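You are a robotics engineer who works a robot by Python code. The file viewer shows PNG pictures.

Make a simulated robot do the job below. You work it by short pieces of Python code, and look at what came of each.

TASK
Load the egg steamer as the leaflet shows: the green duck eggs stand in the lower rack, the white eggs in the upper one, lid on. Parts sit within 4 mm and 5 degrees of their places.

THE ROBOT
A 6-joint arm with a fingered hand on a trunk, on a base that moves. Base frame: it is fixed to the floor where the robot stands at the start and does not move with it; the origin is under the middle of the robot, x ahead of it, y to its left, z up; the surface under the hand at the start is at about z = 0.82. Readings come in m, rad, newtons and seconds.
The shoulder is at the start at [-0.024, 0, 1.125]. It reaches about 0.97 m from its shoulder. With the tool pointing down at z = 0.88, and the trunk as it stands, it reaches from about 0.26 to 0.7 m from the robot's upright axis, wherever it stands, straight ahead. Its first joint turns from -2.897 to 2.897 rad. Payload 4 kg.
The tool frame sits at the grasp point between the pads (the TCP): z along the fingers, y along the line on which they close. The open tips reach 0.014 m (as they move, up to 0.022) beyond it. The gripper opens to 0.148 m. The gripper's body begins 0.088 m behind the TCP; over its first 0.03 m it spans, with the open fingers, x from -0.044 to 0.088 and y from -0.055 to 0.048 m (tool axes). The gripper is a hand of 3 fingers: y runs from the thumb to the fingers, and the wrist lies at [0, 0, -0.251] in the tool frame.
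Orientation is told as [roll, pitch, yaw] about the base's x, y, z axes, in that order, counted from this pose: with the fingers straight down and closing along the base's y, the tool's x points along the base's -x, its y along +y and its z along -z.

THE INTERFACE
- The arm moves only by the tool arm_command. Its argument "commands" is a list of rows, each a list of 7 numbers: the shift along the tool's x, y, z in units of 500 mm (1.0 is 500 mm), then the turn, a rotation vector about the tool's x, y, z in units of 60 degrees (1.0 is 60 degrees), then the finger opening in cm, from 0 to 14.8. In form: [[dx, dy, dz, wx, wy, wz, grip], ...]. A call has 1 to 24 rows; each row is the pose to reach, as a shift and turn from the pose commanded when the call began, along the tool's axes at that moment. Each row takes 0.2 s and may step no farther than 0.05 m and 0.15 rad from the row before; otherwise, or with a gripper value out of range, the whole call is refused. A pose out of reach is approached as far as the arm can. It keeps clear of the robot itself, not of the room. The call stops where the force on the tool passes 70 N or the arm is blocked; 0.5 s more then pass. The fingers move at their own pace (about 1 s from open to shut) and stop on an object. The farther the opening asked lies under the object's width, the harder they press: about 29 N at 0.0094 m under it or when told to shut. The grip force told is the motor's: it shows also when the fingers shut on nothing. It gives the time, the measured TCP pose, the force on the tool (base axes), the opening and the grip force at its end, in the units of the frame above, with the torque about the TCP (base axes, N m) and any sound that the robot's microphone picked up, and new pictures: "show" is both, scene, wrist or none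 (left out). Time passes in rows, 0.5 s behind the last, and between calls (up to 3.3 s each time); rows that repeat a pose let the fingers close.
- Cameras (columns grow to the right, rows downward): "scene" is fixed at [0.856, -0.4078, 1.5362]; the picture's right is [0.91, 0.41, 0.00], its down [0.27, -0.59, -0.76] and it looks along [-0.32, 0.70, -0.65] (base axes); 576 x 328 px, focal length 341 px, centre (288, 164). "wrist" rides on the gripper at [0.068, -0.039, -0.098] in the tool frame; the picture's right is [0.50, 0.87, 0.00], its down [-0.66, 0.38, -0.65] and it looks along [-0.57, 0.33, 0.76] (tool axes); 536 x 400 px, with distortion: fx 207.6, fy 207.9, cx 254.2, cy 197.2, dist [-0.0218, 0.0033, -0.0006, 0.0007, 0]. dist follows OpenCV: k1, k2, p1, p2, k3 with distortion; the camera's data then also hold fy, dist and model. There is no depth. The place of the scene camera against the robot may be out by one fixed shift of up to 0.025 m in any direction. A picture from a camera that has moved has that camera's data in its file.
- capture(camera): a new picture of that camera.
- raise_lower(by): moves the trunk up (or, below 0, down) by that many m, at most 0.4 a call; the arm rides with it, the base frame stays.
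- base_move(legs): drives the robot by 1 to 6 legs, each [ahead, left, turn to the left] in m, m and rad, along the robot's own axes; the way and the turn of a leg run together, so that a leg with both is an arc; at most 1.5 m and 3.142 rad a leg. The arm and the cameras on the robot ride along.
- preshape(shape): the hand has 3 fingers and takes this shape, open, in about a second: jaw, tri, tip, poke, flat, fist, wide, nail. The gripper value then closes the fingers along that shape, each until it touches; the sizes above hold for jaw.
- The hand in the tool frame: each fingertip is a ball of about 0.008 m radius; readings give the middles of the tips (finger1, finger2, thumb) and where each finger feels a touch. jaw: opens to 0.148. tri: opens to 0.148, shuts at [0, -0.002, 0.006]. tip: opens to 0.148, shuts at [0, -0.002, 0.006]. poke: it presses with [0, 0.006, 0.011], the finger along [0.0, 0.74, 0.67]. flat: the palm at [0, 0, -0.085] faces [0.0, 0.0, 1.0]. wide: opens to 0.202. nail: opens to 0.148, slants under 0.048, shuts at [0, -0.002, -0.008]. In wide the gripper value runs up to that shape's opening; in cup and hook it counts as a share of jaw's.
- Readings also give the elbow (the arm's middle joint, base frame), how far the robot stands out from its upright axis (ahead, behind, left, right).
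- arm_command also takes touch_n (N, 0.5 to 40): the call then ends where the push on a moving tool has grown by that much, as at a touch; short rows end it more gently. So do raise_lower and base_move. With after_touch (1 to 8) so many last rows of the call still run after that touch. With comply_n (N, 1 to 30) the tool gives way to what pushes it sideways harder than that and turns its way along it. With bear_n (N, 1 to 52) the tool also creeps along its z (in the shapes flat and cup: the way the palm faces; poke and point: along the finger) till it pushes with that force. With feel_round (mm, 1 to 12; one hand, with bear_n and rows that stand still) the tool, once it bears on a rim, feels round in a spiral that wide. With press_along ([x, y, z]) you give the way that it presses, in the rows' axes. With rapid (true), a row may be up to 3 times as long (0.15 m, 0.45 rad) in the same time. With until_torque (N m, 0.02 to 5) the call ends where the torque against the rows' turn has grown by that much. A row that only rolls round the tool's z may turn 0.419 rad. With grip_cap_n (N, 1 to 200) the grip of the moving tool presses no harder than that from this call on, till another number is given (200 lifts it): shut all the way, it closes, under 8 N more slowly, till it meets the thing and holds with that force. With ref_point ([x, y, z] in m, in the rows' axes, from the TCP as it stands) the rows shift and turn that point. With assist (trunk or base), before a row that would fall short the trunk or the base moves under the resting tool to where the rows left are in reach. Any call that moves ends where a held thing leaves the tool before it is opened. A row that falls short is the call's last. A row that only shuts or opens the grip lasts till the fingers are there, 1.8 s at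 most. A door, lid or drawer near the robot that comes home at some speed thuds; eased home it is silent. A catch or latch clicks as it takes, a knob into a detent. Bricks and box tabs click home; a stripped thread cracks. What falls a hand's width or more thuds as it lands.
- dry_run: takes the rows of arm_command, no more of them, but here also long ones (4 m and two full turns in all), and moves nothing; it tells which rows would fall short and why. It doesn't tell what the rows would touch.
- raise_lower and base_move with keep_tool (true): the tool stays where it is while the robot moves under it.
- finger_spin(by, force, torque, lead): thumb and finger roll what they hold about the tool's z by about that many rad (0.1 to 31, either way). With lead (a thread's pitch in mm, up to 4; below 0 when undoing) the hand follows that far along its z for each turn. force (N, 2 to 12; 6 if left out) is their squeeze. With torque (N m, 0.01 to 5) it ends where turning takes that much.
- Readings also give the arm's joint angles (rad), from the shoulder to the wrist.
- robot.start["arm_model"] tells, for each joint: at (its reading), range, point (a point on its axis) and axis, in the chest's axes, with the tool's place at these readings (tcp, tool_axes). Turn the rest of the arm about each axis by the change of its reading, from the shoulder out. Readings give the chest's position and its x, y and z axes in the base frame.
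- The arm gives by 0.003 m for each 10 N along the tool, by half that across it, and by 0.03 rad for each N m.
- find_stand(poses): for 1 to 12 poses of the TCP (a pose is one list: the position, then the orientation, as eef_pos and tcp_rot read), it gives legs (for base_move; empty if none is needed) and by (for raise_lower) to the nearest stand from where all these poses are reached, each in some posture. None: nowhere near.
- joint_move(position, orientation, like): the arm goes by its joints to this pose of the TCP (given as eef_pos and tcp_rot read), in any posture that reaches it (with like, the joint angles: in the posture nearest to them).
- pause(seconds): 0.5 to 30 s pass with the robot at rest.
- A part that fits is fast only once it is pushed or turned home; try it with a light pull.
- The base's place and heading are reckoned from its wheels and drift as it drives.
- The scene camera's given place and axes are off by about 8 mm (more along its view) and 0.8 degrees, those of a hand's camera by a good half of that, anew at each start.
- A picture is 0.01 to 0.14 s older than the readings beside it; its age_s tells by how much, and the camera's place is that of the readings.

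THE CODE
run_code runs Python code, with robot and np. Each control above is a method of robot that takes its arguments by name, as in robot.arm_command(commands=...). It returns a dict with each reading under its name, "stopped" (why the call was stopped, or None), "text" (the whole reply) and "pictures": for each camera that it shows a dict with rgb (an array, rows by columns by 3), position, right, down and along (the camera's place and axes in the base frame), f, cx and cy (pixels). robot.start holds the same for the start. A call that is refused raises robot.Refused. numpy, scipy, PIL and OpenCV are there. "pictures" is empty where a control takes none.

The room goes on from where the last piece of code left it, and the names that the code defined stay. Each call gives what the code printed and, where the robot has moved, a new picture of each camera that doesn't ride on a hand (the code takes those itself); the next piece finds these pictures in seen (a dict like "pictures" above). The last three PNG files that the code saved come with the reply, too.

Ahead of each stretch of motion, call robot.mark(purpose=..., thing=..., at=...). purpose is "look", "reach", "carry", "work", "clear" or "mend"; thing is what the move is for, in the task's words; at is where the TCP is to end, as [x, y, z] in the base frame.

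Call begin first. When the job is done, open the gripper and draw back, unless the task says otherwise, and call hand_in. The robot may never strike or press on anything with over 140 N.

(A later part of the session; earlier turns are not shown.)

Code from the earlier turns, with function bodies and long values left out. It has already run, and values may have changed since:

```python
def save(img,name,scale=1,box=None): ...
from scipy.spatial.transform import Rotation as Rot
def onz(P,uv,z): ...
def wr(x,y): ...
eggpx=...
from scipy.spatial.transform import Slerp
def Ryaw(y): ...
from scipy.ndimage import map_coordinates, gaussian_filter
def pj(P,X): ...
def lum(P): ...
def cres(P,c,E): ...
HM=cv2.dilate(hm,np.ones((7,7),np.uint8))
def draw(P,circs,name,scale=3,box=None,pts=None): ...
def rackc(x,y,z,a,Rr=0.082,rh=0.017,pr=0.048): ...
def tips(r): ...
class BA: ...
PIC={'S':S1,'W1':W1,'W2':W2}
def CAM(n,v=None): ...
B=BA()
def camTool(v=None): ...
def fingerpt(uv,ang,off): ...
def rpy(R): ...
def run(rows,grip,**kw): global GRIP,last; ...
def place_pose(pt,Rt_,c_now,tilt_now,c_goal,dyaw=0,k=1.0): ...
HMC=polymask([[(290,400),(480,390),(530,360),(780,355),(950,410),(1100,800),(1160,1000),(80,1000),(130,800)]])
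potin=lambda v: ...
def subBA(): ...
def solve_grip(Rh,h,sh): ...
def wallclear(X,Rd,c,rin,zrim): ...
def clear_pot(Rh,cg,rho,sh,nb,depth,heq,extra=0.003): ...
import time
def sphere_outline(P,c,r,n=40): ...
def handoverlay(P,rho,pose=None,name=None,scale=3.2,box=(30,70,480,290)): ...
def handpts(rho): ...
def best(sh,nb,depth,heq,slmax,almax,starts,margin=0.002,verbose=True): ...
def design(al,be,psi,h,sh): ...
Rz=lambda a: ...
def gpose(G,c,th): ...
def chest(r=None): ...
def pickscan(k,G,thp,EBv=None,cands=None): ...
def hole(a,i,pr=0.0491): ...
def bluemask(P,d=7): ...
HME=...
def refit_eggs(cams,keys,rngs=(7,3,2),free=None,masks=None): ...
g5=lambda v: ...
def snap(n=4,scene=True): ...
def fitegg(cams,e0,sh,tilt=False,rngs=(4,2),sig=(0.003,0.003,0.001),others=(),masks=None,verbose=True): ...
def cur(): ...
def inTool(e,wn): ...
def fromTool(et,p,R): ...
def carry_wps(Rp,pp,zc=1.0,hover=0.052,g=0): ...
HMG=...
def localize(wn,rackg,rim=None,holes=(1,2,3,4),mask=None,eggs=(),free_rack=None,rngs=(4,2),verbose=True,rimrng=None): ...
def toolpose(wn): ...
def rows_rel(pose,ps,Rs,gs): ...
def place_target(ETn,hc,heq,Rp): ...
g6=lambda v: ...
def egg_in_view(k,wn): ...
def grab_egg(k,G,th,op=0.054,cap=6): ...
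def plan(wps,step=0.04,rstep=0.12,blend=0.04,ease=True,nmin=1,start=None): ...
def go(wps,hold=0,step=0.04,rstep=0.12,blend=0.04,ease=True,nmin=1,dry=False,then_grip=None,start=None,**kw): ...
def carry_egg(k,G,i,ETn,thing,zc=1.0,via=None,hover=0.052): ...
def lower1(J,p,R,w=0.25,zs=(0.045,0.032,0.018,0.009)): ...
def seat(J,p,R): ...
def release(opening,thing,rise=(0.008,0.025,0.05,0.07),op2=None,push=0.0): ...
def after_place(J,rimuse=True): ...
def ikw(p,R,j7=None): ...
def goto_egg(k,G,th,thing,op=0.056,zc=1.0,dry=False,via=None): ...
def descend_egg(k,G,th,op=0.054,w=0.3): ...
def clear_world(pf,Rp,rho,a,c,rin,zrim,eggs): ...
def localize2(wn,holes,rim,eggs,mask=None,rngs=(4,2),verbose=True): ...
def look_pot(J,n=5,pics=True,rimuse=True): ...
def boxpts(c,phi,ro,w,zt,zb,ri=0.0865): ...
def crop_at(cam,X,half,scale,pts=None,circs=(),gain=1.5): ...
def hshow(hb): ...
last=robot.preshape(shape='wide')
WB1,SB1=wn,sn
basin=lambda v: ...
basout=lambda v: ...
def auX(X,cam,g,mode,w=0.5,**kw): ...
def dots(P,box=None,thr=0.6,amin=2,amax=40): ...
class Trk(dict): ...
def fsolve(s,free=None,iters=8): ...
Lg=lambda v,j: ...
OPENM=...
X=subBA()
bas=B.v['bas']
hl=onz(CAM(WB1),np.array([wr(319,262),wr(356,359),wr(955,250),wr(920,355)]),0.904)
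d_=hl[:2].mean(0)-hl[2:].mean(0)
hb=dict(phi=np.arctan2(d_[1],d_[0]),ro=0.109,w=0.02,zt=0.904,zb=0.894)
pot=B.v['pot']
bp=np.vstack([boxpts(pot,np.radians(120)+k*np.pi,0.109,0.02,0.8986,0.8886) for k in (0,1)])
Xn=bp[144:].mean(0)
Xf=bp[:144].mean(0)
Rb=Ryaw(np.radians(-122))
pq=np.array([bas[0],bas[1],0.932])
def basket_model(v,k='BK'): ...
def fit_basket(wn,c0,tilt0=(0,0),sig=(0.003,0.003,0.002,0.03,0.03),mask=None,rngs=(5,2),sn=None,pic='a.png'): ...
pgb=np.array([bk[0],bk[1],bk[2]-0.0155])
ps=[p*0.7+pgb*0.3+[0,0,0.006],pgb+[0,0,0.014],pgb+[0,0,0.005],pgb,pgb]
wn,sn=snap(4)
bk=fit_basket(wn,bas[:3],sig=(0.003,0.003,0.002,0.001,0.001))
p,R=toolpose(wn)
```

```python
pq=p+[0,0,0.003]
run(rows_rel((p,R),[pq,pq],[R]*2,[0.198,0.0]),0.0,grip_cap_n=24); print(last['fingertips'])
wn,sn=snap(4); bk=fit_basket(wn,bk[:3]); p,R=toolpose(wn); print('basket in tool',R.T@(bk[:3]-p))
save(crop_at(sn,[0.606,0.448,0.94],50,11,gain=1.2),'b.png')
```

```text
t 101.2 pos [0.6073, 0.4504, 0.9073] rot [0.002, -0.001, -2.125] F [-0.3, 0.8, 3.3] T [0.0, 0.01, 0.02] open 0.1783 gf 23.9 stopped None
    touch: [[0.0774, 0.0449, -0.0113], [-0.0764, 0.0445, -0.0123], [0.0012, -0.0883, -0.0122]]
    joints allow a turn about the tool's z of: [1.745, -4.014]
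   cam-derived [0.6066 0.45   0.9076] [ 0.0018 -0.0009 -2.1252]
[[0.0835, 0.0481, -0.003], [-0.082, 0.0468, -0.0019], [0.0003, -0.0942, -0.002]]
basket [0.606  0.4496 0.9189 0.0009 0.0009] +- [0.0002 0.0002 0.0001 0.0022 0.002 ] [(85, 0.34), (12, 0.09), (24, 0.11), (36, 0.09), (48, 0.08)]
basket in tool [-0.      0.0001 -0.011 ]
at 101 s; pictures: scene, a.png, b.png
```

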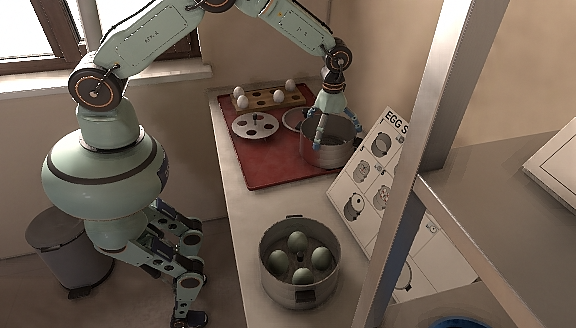

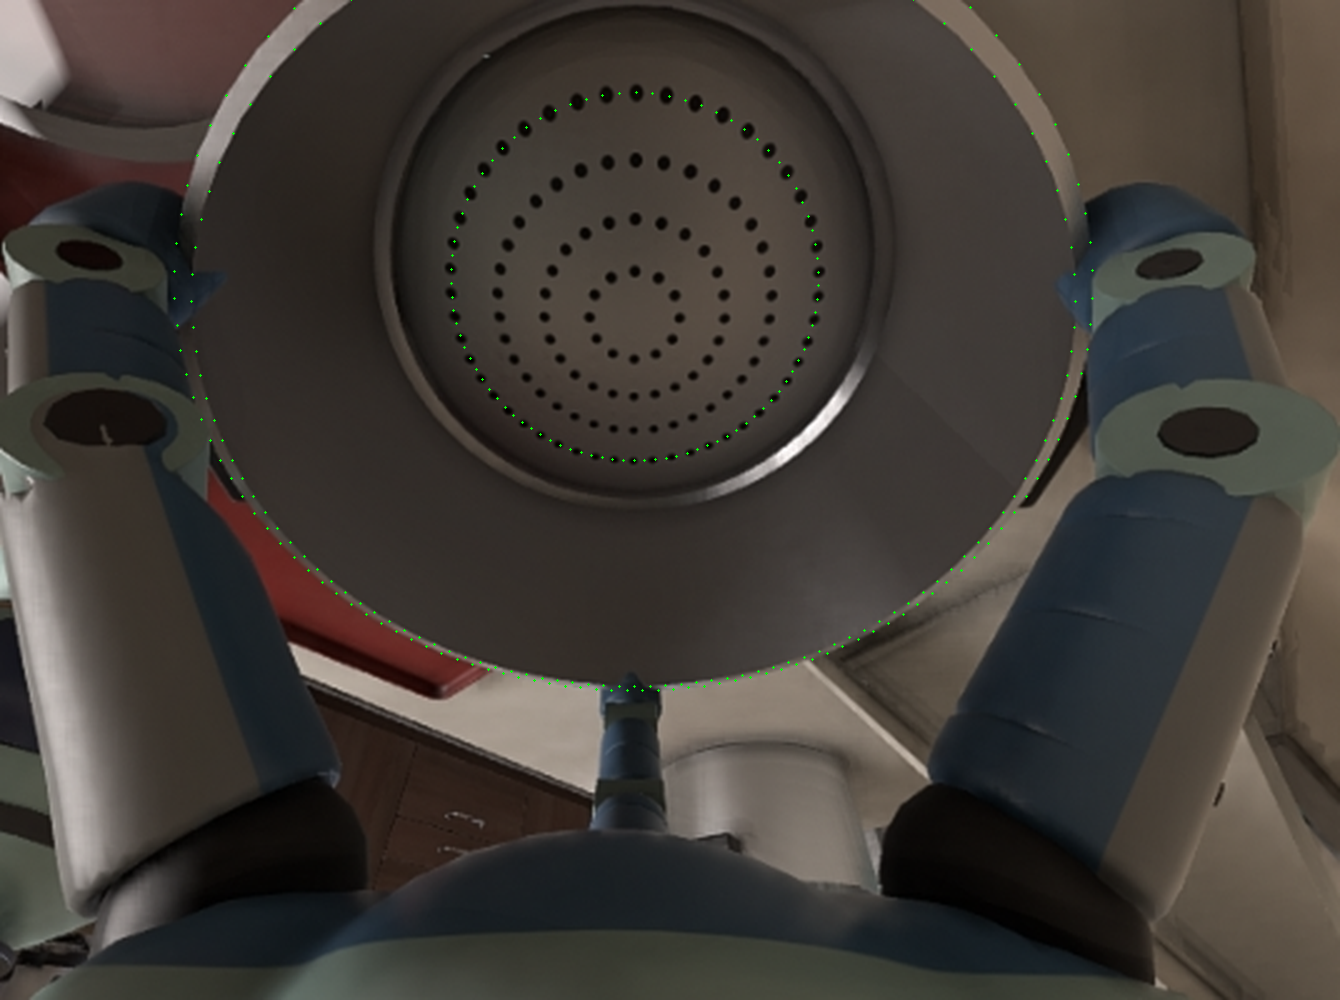

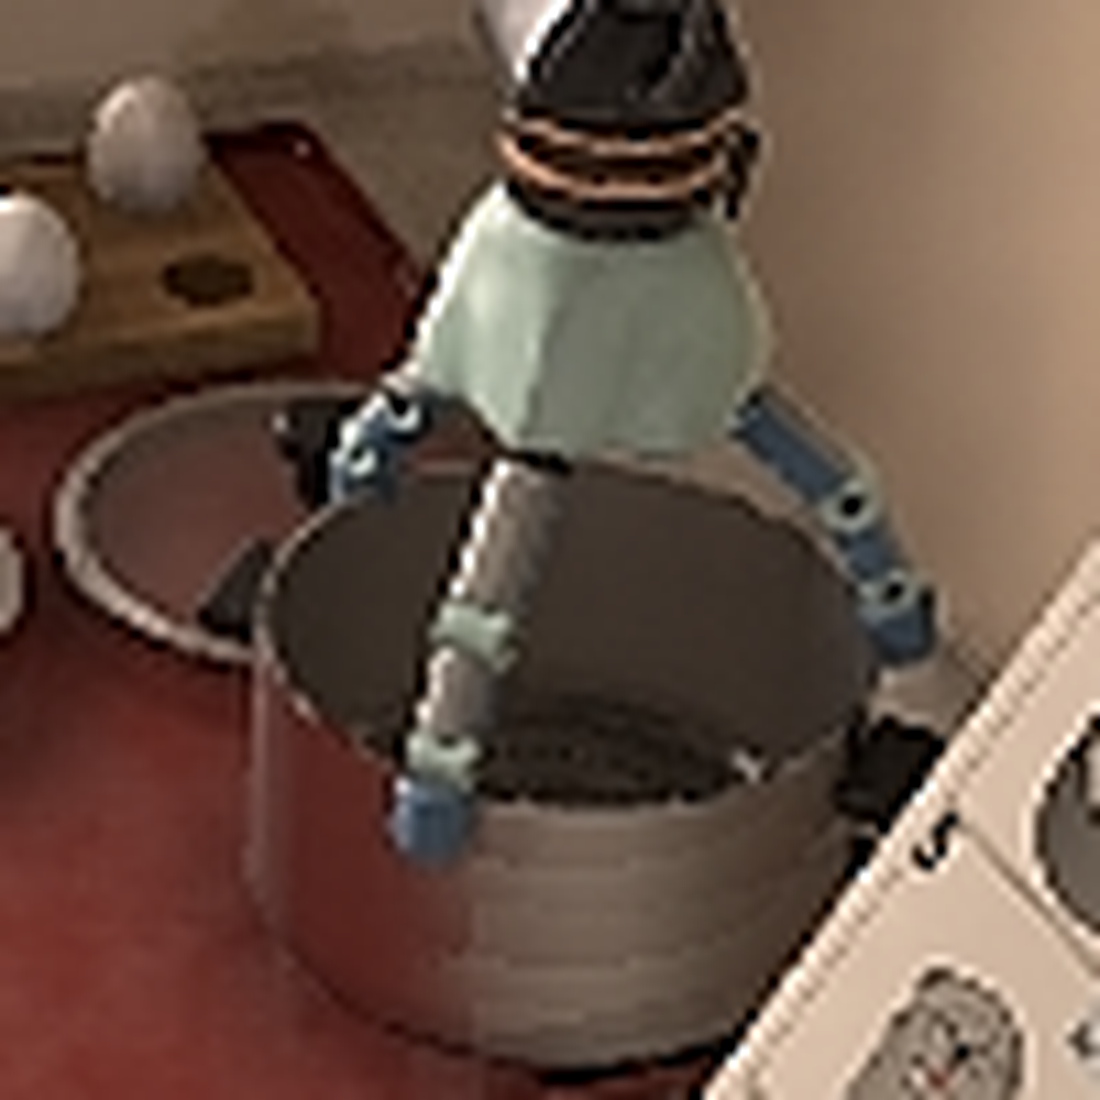

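```python
BT0=R.T@(bk[:3]-p); yaw_grip=rpy(R)[2]
robot.mark(purpose='carry',thing='steamer basket',at=[0.701,0.0,0.99])
run(rows_rel((p,R),[p+[0,0,z] for z in (0.004,0.010,0.012,0.012)],[R]*4,[0]*4),0.0)
wn,sn=snap(4); p,R=toolpose(wn); bk=fit_basket(wn,p+R@BT0); print('basket in tool',R.T@(bk[:3]-p),'tool rpy',rpy(R))
```

```text
t 102.2 pos [0.6073, 0.4491, 0.9192] rot [-0.002, 0.0, -2.124] F [-0.4, -0.3, -3.7] T [0.04, 0.0, 0.01] open 0.1774 gf 24.4 stopped None
    touch: [[0.0764, 0.0455, -0.012], [-0.077, 0.0436, -0.0116], [0.0009, -0.0879, -0.0119]]
    joints allow a turn about the tool's z of: [1.745, -4.014]
   cam-derived [0.6071 0.4489 0.9183] [-0.001   0.0003 -2.1257]
basket [0.6069 0.4487 0.9279 0.0026 0.0001] +- [0.0002 0.0002 0.0001 0.0022 0.002 ] [(84, 0.32), (12, 0.09), (24, 0.1), (36, 0.09), (48, 0.08)]
basket in tool [ 0.      0.0001 -0.0106] tool rpy [-0.0001  0.0007 -2.1274]
at 102 s; pictures: scene, a.png
```

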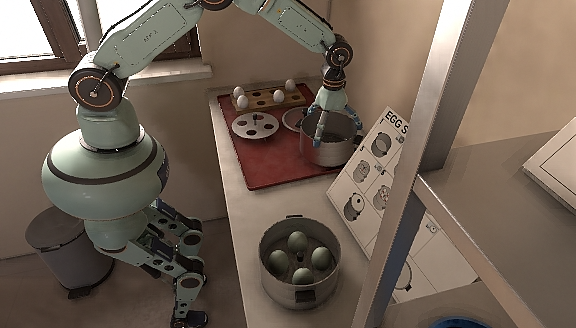

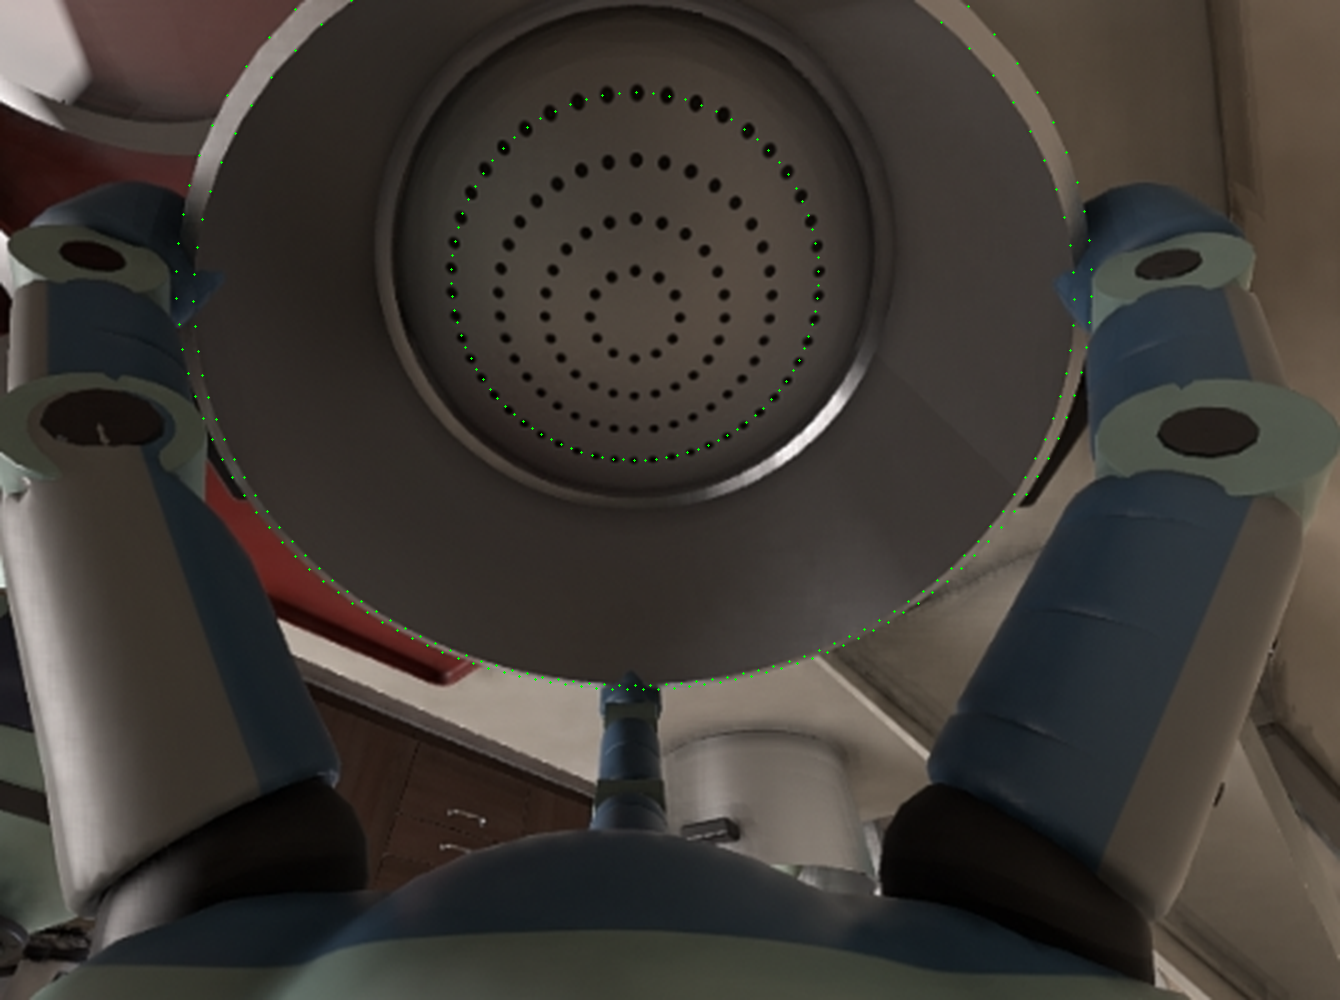

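```python
BT=R.T@(bk[:3]-p)
yaw_f=yaw_grip+np.radians(120-178.0); Rf=Ryaw(yaw_f); pot=B.v['pot']
ph=np.array([pot[0],pot[1],1.0225])-Rf@BT
sl=Slerp([0,1],Rot.from_matrix([R,Rf])); S_=lambda a:sl(a).as_matrix()
wps=[((p[0]-0.008,p[1]-0.01,0.965),S_(0.03),0),((0.545,0.28,1.022),S_(0.4),0),((0.625,0.085,1.03),S_(0.85),0),((ph[0]-0.004,ph[1]+0.005,1.028),Rf,0),(ph,Rf,0)]
ps,Rs,gs=plan(wps,0.032,0.12,0.07)
edge=lambda z:np.array([0.6697,0.2706])+(np.array([0.7754,0.3757])-[0.6697,0.2706])*(z-0.8232)/(1.0831-0.8232)
print('least gap to leaflet edge',min(np.linalg.norm(q[:2]-edge(z)) for q in ps for z in np.linspace(q[2]-0.085,q[2]+0.02,5))-0.11)
assert go(wps,step=0.032,rstep=0.12,blend=0.07,dry=True)
go(wps,step=0.032,rstep=0.12,blend=0.07)
wn,sn=snap(6); p,R=toolpose(wn); bk=fit_basket(wn,p+R@BT); print('basket in tool',R.T@(bk[:3]-p),'tool rpy',rpy(R),'off pot',(bk[:2]-pot[:2])*1000)
def bas_circs(bk):
    Rr=Rot.from_rotvec([bk[3],bk[4],0]).as_matrix()
    return [[*bk[:3],0.0872,bk[3],bk[4]],[*(bk[:3]+Rr@[0,0,-0.086]),0.0885,bk[3],bk[4]],[*(bk[:3]+Rr@[0,0,-0.0955]),0.083,bk[3],bk[4]]]
draw(CAM(sn),bas_circs(bk)+[pot],'b.png',9,(245,175,365,320))
```

```text
least gap to leaflet edge 0.033174525925794326
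20 every row is in reach
t 106.5 pos [0.7, 0.0015, 1.0129] rot [0.0, 0.001, -3.134] F [0.1, 0.1, -4.0] T [-0.02, 0.0, -0.04] open 0.1774 gf 24.1 stopped None
    touch: [[0.0769, 0.0444, -0.011], [-0.0753, 0.0435, -0.0107], [0.0012, -0.0878, -0.0113]]
    joints allow a turn about the tool's z of: [1.571, -4.189]
   cam-derived [0.6994 0.0021 1.0131] [ 0.      0.0012 -3.1337]
basket [ 0.6991  0.0023  1.0233  0.0022 -0.0025] +- [0.0002 0.0002 0.0001 0.0021 0.0022] [(86, 0.29), (12, 0.1), (24, 0.11), (36, 0.1), (48, 0.08)]
basket in tool [ 0.0003  0.0003 -0.01  ] tool rpy [ 0.0001  0.0014 -3.1335] off pot [-1.7617  1.7522]
at 107 s; pictures: scene, a.png, b.png
```

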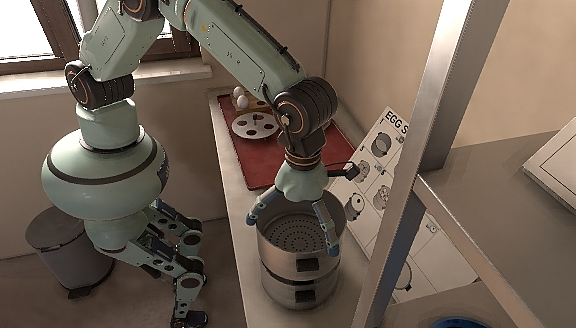

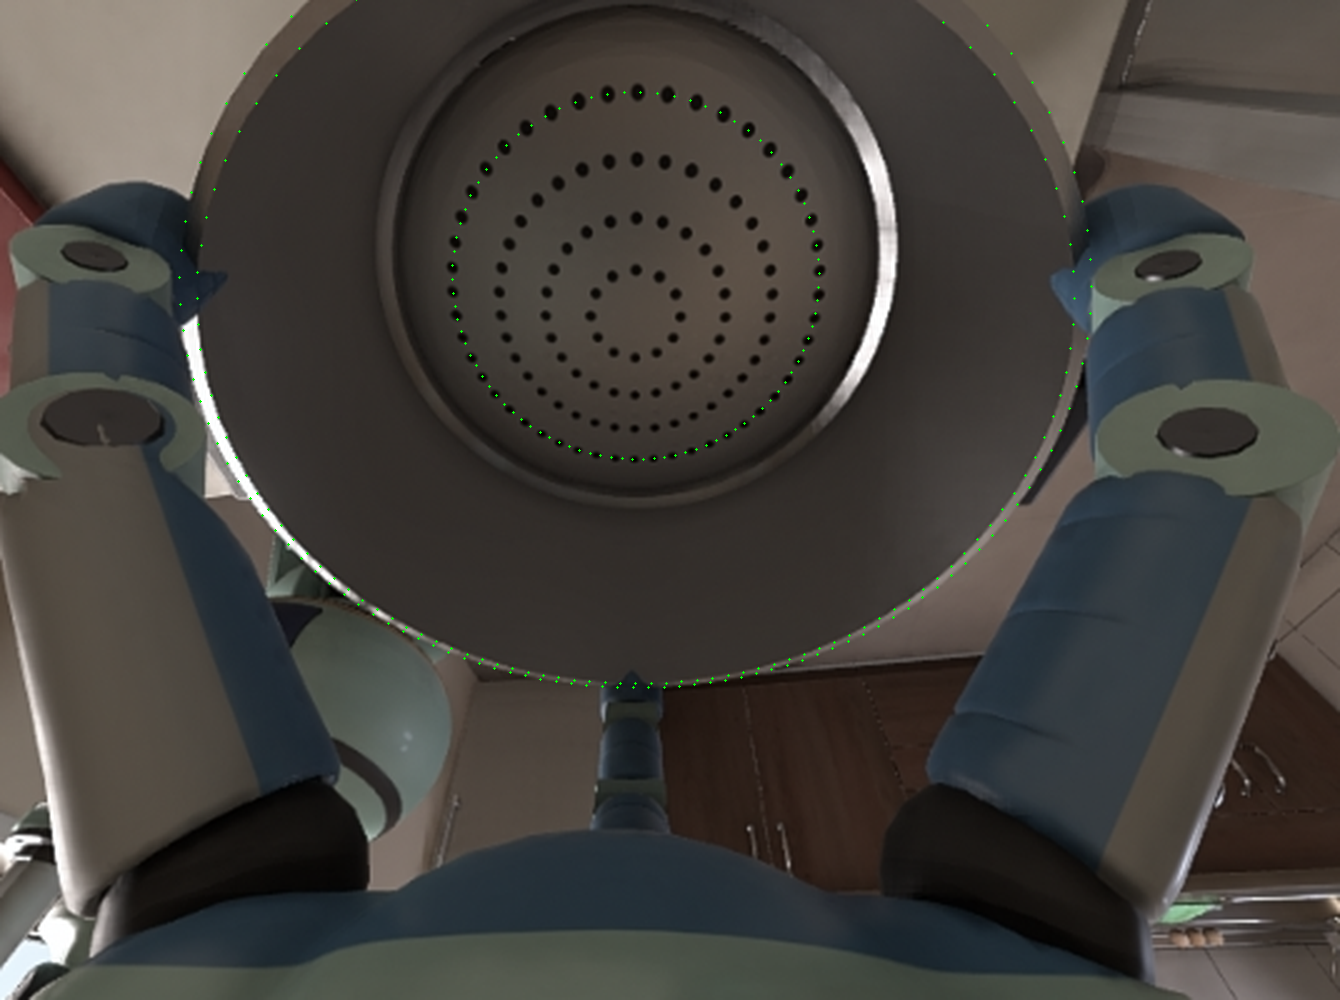

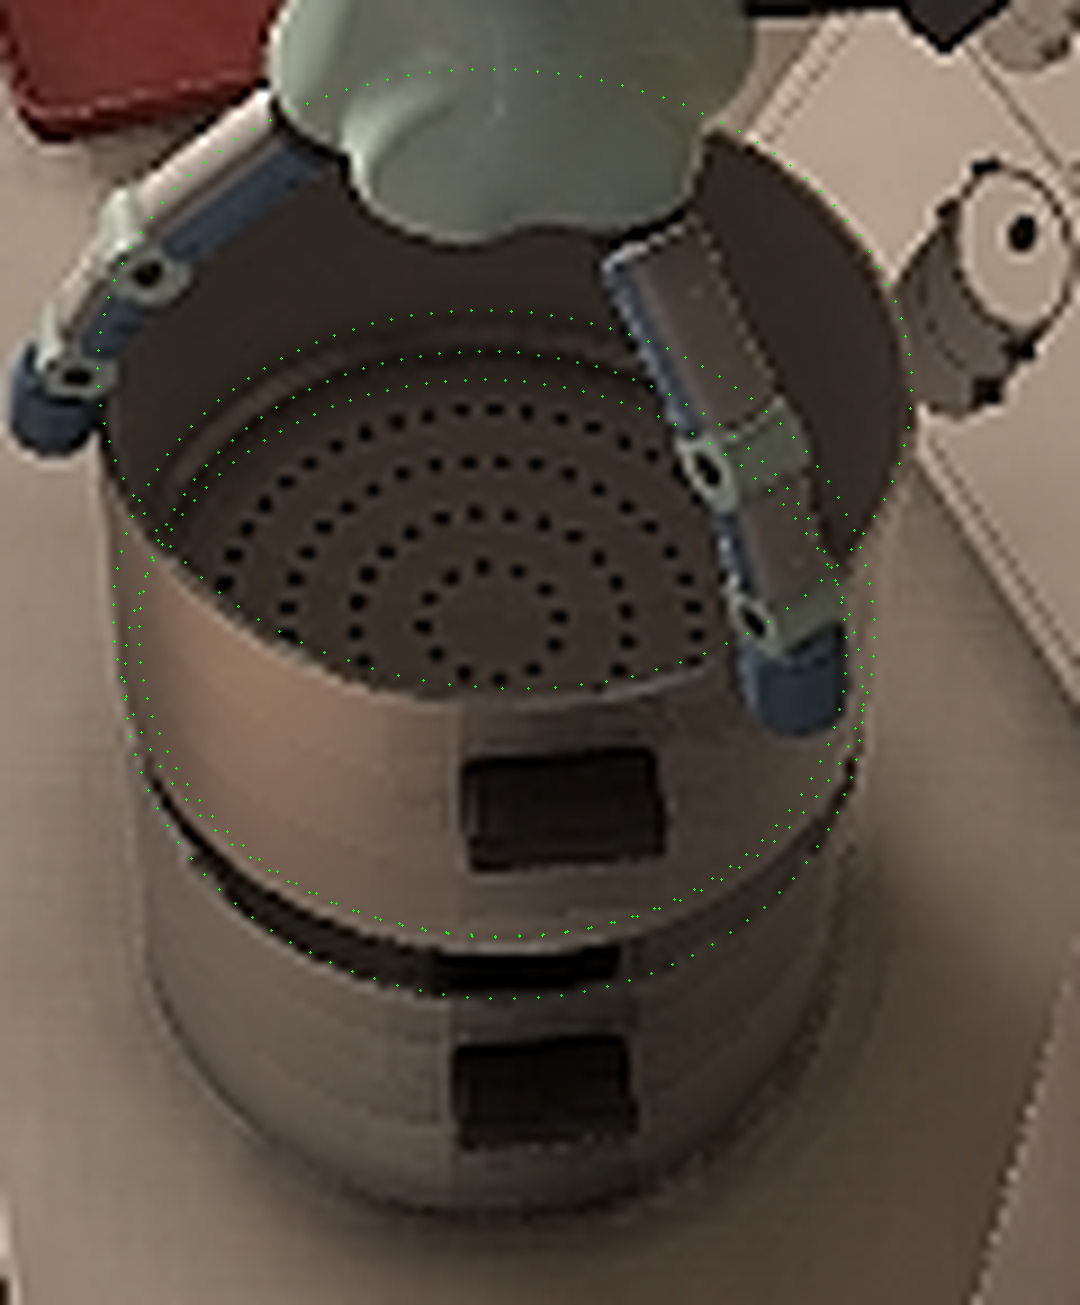

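```python
WH,SH_=wn,sn; t=time.time()
Z=BA(); Z.v=dict(B.v); Z.pri=dict(B.pri); Z.obs=[o for o in B.obs if not(o['tag']=='man' and o['cam'] in('S','W1','W2','W3','W4') and o['f'].__defaults__[0](B.v) is B.v['bas'])]
for k_ in ['A','B','rk','pot','bas']: Z.add(k_,B.v[k_],[.01]*len(B.v[k_]))
for k_ in ['lBL','lTL']: Z.add(k_,B.v[k_],[.01]*3)
Z.add('bwall',B.v['bwall'],[.0005]); Z.add('flo',B.v['flo'],[.003]); Z.add('frad',B.v['frad'],[.001])
potviews=['W12','W13','W14','W15','W20','W21','W22','W23','W27','W28','W29','W30','W34','W35','W36','W37']
for c in potviews+[WB1,WH]: Z.add('d'+c,B.v['d'+c],[.0008]*3+[.0015]*3,np.zeros(6))
for c in potviews:
    m=(OPENM if c in('W15','W23','W30','W37') else HMG)|bluemask(PIC[c]); auX(Z,c,potin,1,w=0.25,n=90,rng=3,thr=5,mask=m)
Z.add('R1',B.v['A5'][:4],[.002,.002,.001,.02]); Z.add('R2',B.v['A6'][:4],[.002,.002,.001,.02])
Z.obs.append(dict(cam=None,f=lambda P,v:np.array([v['R1'][2]-v['A5'][2],v['R2'][2]-v['A5'][2]]),sig=0.0002,tag='z'))
for c,key,hs in [('W12','R1',(1,2,3,4)),('W13','R1',(2,3,4)),('W15','R1',(2,3,4)),('W20','R1',(2,3,4)),('W21','R1',(2,3)),('W23','R2',(2,3)),('W27','R2',(2,3)),('W28','R2',(2,)),('W29','R2',(2,)),('W30','R2',(2,))]:
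    for i in hs: auX(Z,c,lambda v,i=i,key=key:rackc(*v[key],*v['rk'])[i],1,w=0.4,n=24,rng=3,thr=2,mask=(OPENM if c in('W15','W23','W30') else HMG)|bluemask(PIC[c]))
def dotobs(X,cam,gf,w=0.4):
    fl=gf(X.v,1); D=dots(PIC[cam],amin=1); Xw=onz(CAM(cam,X.v),D,fl[2]); dd=Xw[:,:2]-fl[:2]; r=np.hypot(*dd.T); kk=np.round(r/0.0161); ok=(r<0.07)&(kk>0)&(np.abs(r-kk*0.0161)<0.005)
    for q in range(1,5):
        mm=ok&(kk==q)
        if mm.sum()>2:
            E=np.c_[D[mm],np.arctan2(dd[mm,1],dd[mm,0])]; X.obs.append(dict(cam=cam,f=lambda P,v,q=q,E=E:cres(P,gf(v,q),E),sig=0.3,tag='dots',E=E,w=w))
auX(Z,WB1,basin,1,n=120,rng=2,thr=5,w=0.3); auX(Z,'W2',lambda v:v['bas'],2,n=80,rng=2,thr=5,w=0.4); auX(Z,'W1',lambda v:v['bas'],2,n=80,rng=2,thr=5,w=0.4,mask=HM)
auX(Z,'S',lambda v:v['bas'],2,th=np.radians(np.linspace(-160,-10,30)),rng=1.5,thr=3,w=0.4)
for c in [WB1,'W2']: dotobs(Z,c,lambda v,q:[*v['bas'][:2],v['flo'][0],v['frad'][0]*q])
def bm(v,k='BK'):
    a=v[k]; Rr=Rot.from_rotvec([a[3],a[4],0]).as_matrix(); c=a[:3]; f=c+Rr@[0,0,v['flo'][0]-v['bas'][2]]
    return [[*c,v['bas'][3]-v['bwall'][0],a[3],a[4]],[*c,v['bas'][3],a[3],a[4]]]+[[*f,v['frad'][0]*q,a[3],a[4]] for q in range(1,5)]
Z.add('BK',bk,[.004,.004,.003,.02,.02])
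auX(Z,WH,lambda v:bm(v)[0],1,n=120,rng=3,thr=4,w=0.3,mask=bluemask(PIC[WH],9)); dotobs(Z,WH,lambda v,q:bm(v)[1+q]); n0=len(Z.obs)
dotobs(Z,SH_,lambda v,q:bm(v)[1+q],w=0.7)
print(fsolve(Z),time.time()-t); Z.rep(['cW','cS','pot','wall','bas','flo','R1','R2','B','BK','lid','d'+WH]+list(eggpx)+['zw','shw'])
print(np.array([Z.v['d'+c] for c in potviews]).round(4)*1000)
print([(len(o['E']),round(float(np.std(o['f'](CAM(o['cam'],Z.v),Z.v))),2)) for o in Z.obs[n0:]])
print('basket off pot',(Z.v['BK'][:2]-Z.v['pot'][:2])*1000)
draw(CAM(sn,Z.v),bm(Z.v)[1:]+[Z.v['pot']],'b.png',9,(245,175,365,320))
```

```text
192.23118547769843 11.182271957397461
cW [ 0.0012  0.0035  0.0022 -0.004   0.0017 -0.0028] +- [0.0003 0.0004 0.0004 0.0013 0.0012 0.0013]
cS [ 0.0004  0.0111  0.0052 -0.0024  0.0025 -0.0081] +- [0.0015 0.0014 0.0013 0.0014 0.0015 0.0016]
pot [0.7007 0.0017 0.9145 0.0873] +- [0.0002 0.0002 0.0005 0.0002]
wall [0.0013] +- [0.0001]
bas [0.6074 0.4513 0.9178 0.0877] +- [0.0005 0.0005 0.0007 0.0002]
flo [0.8246] +- [0.0009]
R1 [ 0.7021  0.0024  0.848  -1.0435] +- [0.0003 0.0002 0.0005 0.0023]
R2 [ 0.7027  0.0034  0.8481 -1.0479] +- [0.0003 0.0003 0.0005 0.0038]
B [0.3346 0.4626 0.8477 0.2252] +- [0.0005 0.0005 0.0007 0.0038]
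BK [ 0.6997  0.0017  1.0225  0.0013 -0.0031] +- [0.0005 0.0006 0.0008 0.0027 0.003 ]
lid [0.4763 0.5945 0.8338 0.0906] +- [0.0008 0.001  0.0011 0.0005]
dW43 [ 0.0002  0.0003  0.0007 -0.0003  0.0001  0.    ] +- [0.0006 0.0006 0.0006 0.0014 0.0014 0.0015]
f1w [0.2236 0.5658] +- [0.0006 0.0006]
f2g [0.2763 0.6147] +- [0.0006 0.0007]
f3w [0.3289 0.6634] +- [0.0007 0.0007]
f4g [0.3818 0.7126] +- [0.0008 0.0008]
b1w [0.1746 0.6185] +- [0.0007 0.0007]
b2g [0.2273 0.6673] +- [0.0007 0.0008]
b3g [0.2801 0.7163] +- [0.0007 0.0008]
b4w [0.3329 0.7654] +- [0.0008 0.001 ]
zw [0.8555] +- [0.0009]
shw [0.0215 0.0299 0.0237] +- [0.0001 0.0007 0.0011]
[[-0.1  0.2 -0.3 -0.5  0.1  0.2]
 [-0.7  0.1  0.1 -0.6 -0.2  0. ]
 [ 0.9 -0.2  1.1  0.   0.2  0. ]
 [-0.2 -0.7  0.1  0.4 -0.1 -0.1]
 [-0.5 -0.1 -0.5  0.2 -0.2  0.2]
 [ 0.8  0.4 -0.8 -0.3  0.5  0.2]
 [-1.2 -0.6  0.1  0.3 -0.8 -0.3]
 [ 0.6 -0.4 -0.7  0.3  0.7  0. ]
 [ 0.3  0.4 -1.6 -0.1  0.5  0.5]
 [-0.1  1.1  0.5 -0.7 -0.2  0.3]
 [ 0.3 -0.3  0.2  0.   0.1 -0.1]
 [ 0.4 -0.5 -0.3  0.2  0.3 -0.2]
 [ 0.9 -0.3 -0.8 -0.   0.6 -0. ]
 [-1.   0.3 -0.3 -0.4 -0.7  0.1]
 [ 0.  -0.5  0.4  0.2 -0.3 -0.1]
 [ 0.7 -0.1  1.3  0.3  0.4 -0. ]]
[(12, 0.09), (18, 0.19), (23, 0.45), (25, 0.84)]
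basket off pot [-1.0232  0.0026]
at 107 s; pictures: b.png
```

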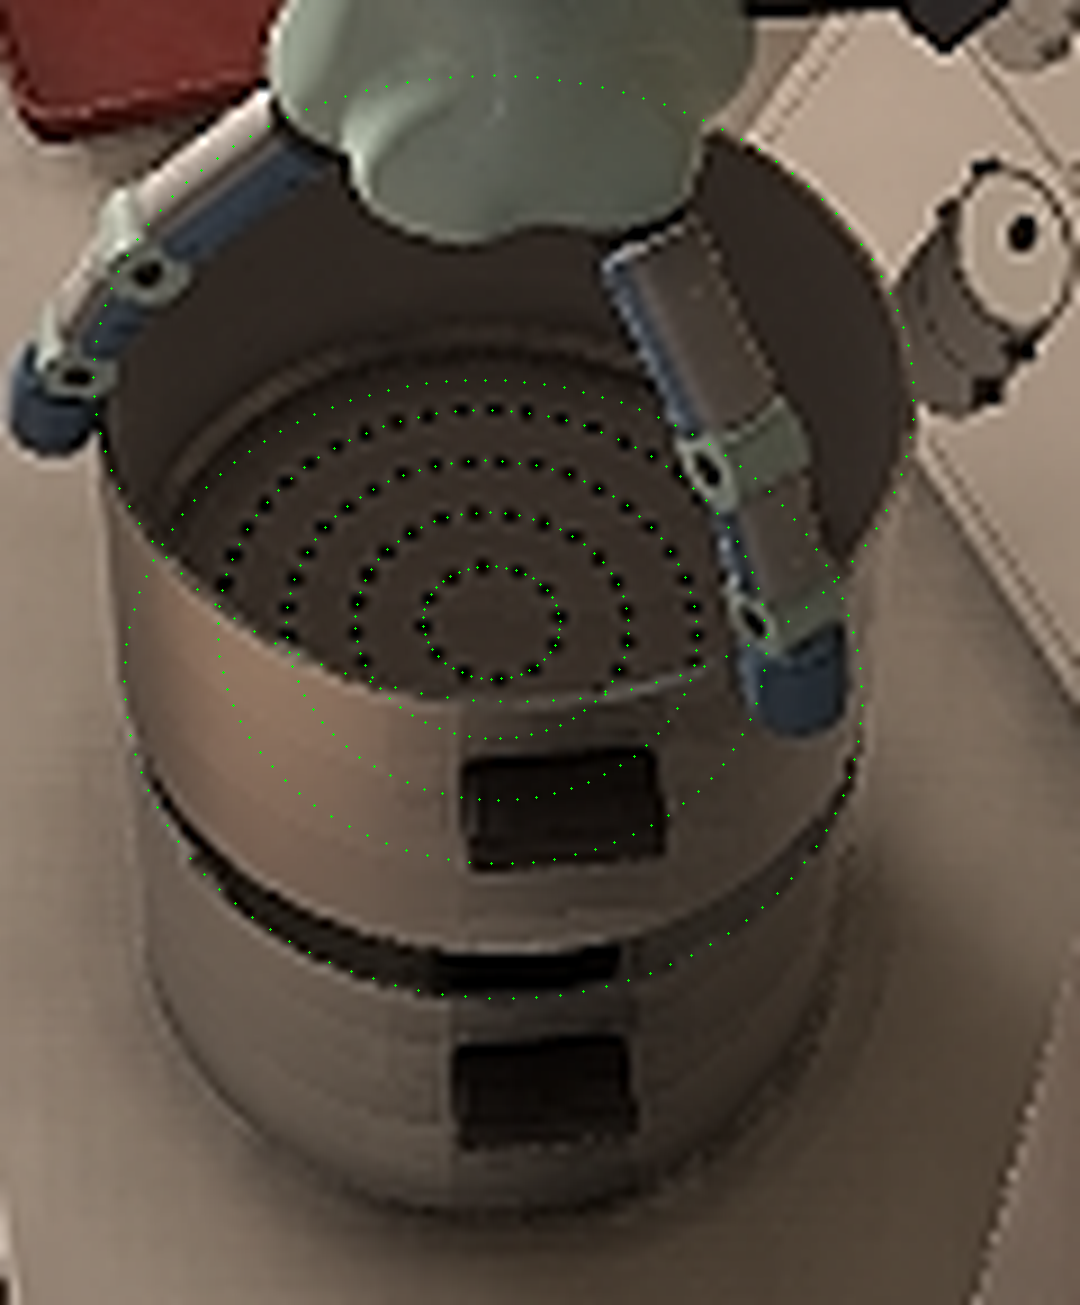

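```python
B.v.update(Z.v); bk=B.v['BK']; pot=B.v['pot']
p,R=toolpose(WH); BT=R.T@(bk[:3]-p); print(BT)
pa,Ra=place_pose(p,R,bk[:3],bk[3:5],[pot[0],pot[1],1.0],dyaw=yaw_f-rpy(R)[2],k=0.7)
ps=[pa+[0,0,z] for z in (0.018,0.013,0.010,0.007,0.004,0.001,-0.002,-0.005)]
run(rows_rel((p,R),ps,[Ra]*8,[0]*8),0,touch_n=5)
wn,sn=snap(6); p,R=toolpose(wn)
def fit_basket2(wn,sn,c0,mask=None):
    X=subBA(); X.add('BK',[*c0,0,0],[.003,.003,.003,.02,.02]); X.add('d'+wn,np.zeros(6),[.0007]*3+[.0012]*3)
    for rng in (4,2):
        X.obs=[]; auX(X,wn,lambda v:bm(v)[0],1,n=120,rng=rng,thr=4,w=0.3,mask=bluemask(PIC[wn],9) if mask is None else mask); dotobs(X,wn,lambda v,q:bm(v)[1+q]); dotobs(X,sn,lambda v,q:bm(v)[1+q],w=0.7)
        fsolve(X,['BK','d'+wn])
    B.v['BK']=X.v['BK']; B.v['d'+wn]=X.v['d'+wn]; print('BK',X.v['BK'],'+-',X.sd['BK'],'off pot',(X.v['BK'][:2]-B.v['pot'][:2])*1000); return X.v['BK']
bk=fit_basket2(wn,sn,p+R@BT)
a=draw(CAM(sn),[],None,7,(245,175,365,320)); b=draw(CAM(sn),bm(B.v)[1:2]+[pot,[*pot[:2],0.821,0.0886]],None,7,(245,175,365,320)); save(np.clip(np.hstack([a,b])*1.4,0,255),'b.png')
```

```text
[ 0.0013  0.0004 -0.0096]
t 108.2 pos [0.7011, 0.0015, 0.9959] rot [0.001, 0.002, 3.14] F [-0.5, -0.1, -3.9] T [-0.01, 0.05, 0.03] open 0.1773 gf 24.0 stopped stopped in row 6: the force on the tool changed by as much as was asked; the commanded pose now lies on the row's line, as far along as the tool got
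    touch: [[0.0774, 0.0444, -0.0106], [-0.0758, 0.0433, -0.0111], [0.0006, -0.0879, -0.0119]]
    joints allow a turn about the tool's z of: [1.571, -4.189]
    stopped in row 6: the force on the tool changed by as much as was asked; the commanded pose now lies on the row's line, as far along as the tool got
   cam-derived [0.7004 0.0011 0.9962] [0.0011 0.0011 3.1399]
BK [ 0.7017  0.0009  1.0062  0.0048 -0.0022] +- [0.0003 0.0005 0.0006 0.0023 0.0023] off pot [ 1.0535 -0.7691]
at 108 s; pictures: scene, b.png
```

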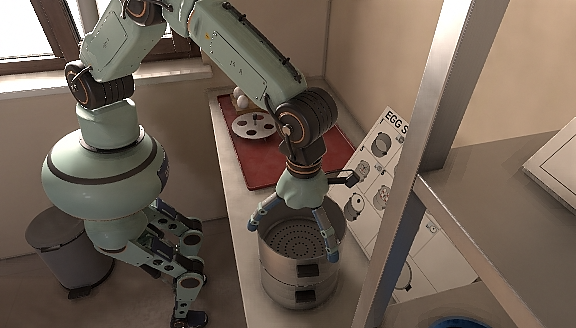

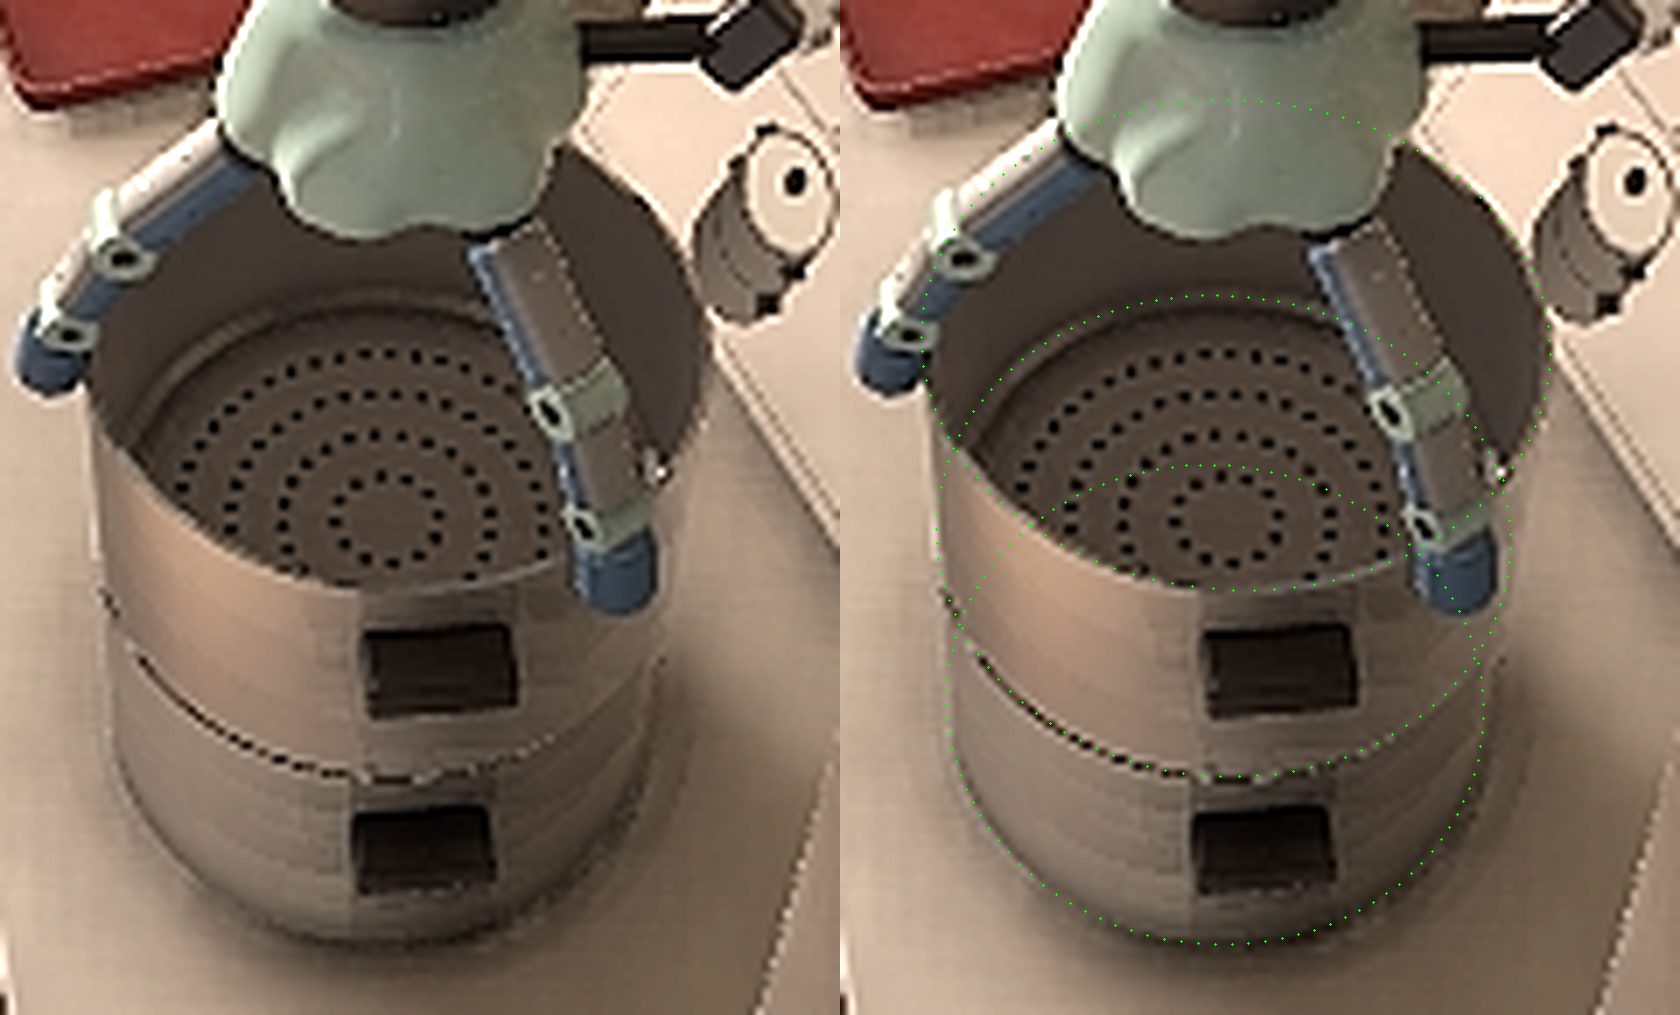

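```python
WS,SS=wn,sn
bas=B.v['bas']
def radial_profile(cam,c,z,rs,ths):
    P=CAM(cam); I=lum(P); out=[]
    for th in ths:
        uv=pj(P,np.c_[c[0]+rs*np.cos(th),c[1]+rs*np.sin(th),np.full_like(rs,z)]); out.append(map_coordinates(I,[uv[:,1],uv[:,0]],order=3))
    return np.array(out)
X=subBA(); X.add('st1',[0.835,0.0862],[.005,.001]); X.add('st2',[0.835,0.0805],[.005,.003])
ims=[]
for cam in ['W38','W2','W40']:
    print(cam,CAM(cam)['position'])
for z in (0.830,0.835):
    ims.append(np.hstack([crop_at('W38',[bas[0]+0.0,bas[1]-0.08,0.83],30,10,circs=[[*bas[:2],z,0.0864],[*bas[:2],z,0.081]],gain=2),crop_at('W38',[bas[0],bas[1]+0.08,0.83],30,10,circs=[[*bas[:2],z,0.0864],[*bas[:2],z,0.081]],gain=2),crop_at('W2',[bas[0]+0.055,bas[1]+0.055,0.83],25,12,circs=[[*bas[:2],z,0.0864],[*bas[:2],z,0.081]],gain=2)]))
save(np.vstack(ims),'a.png')
ims=[]
for z in (0.828,0.833):
    ims.append(np.hstack([crop_at(c,[bas[0]+dx,bas[1]+dy,0.83],h,300/h,circs=[[*bas[:2],z,0.089]],gain=1.8) for c,dx,dy,h in [('W3',-0.08,-0.03,40),('W4',-0.08,-0.03,50),('W8',-0.07,0.05,50)]]))
save(np.vstack(ims),'b.png')
save(np.hstack([crop_at(c,[bas[0],bas[1]-0.04,0.85],40,10,gain=1.5) for c in ['S41','S42']]),'c.png')
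```

```text
W38 [0.6115 0.5222 1.0852]
W2 [0.3719 0.2945 1.1959]
W40 [0.6099 0.5252 1.0013]
at 108 s; pictures: a.png, b.png, c.png
```

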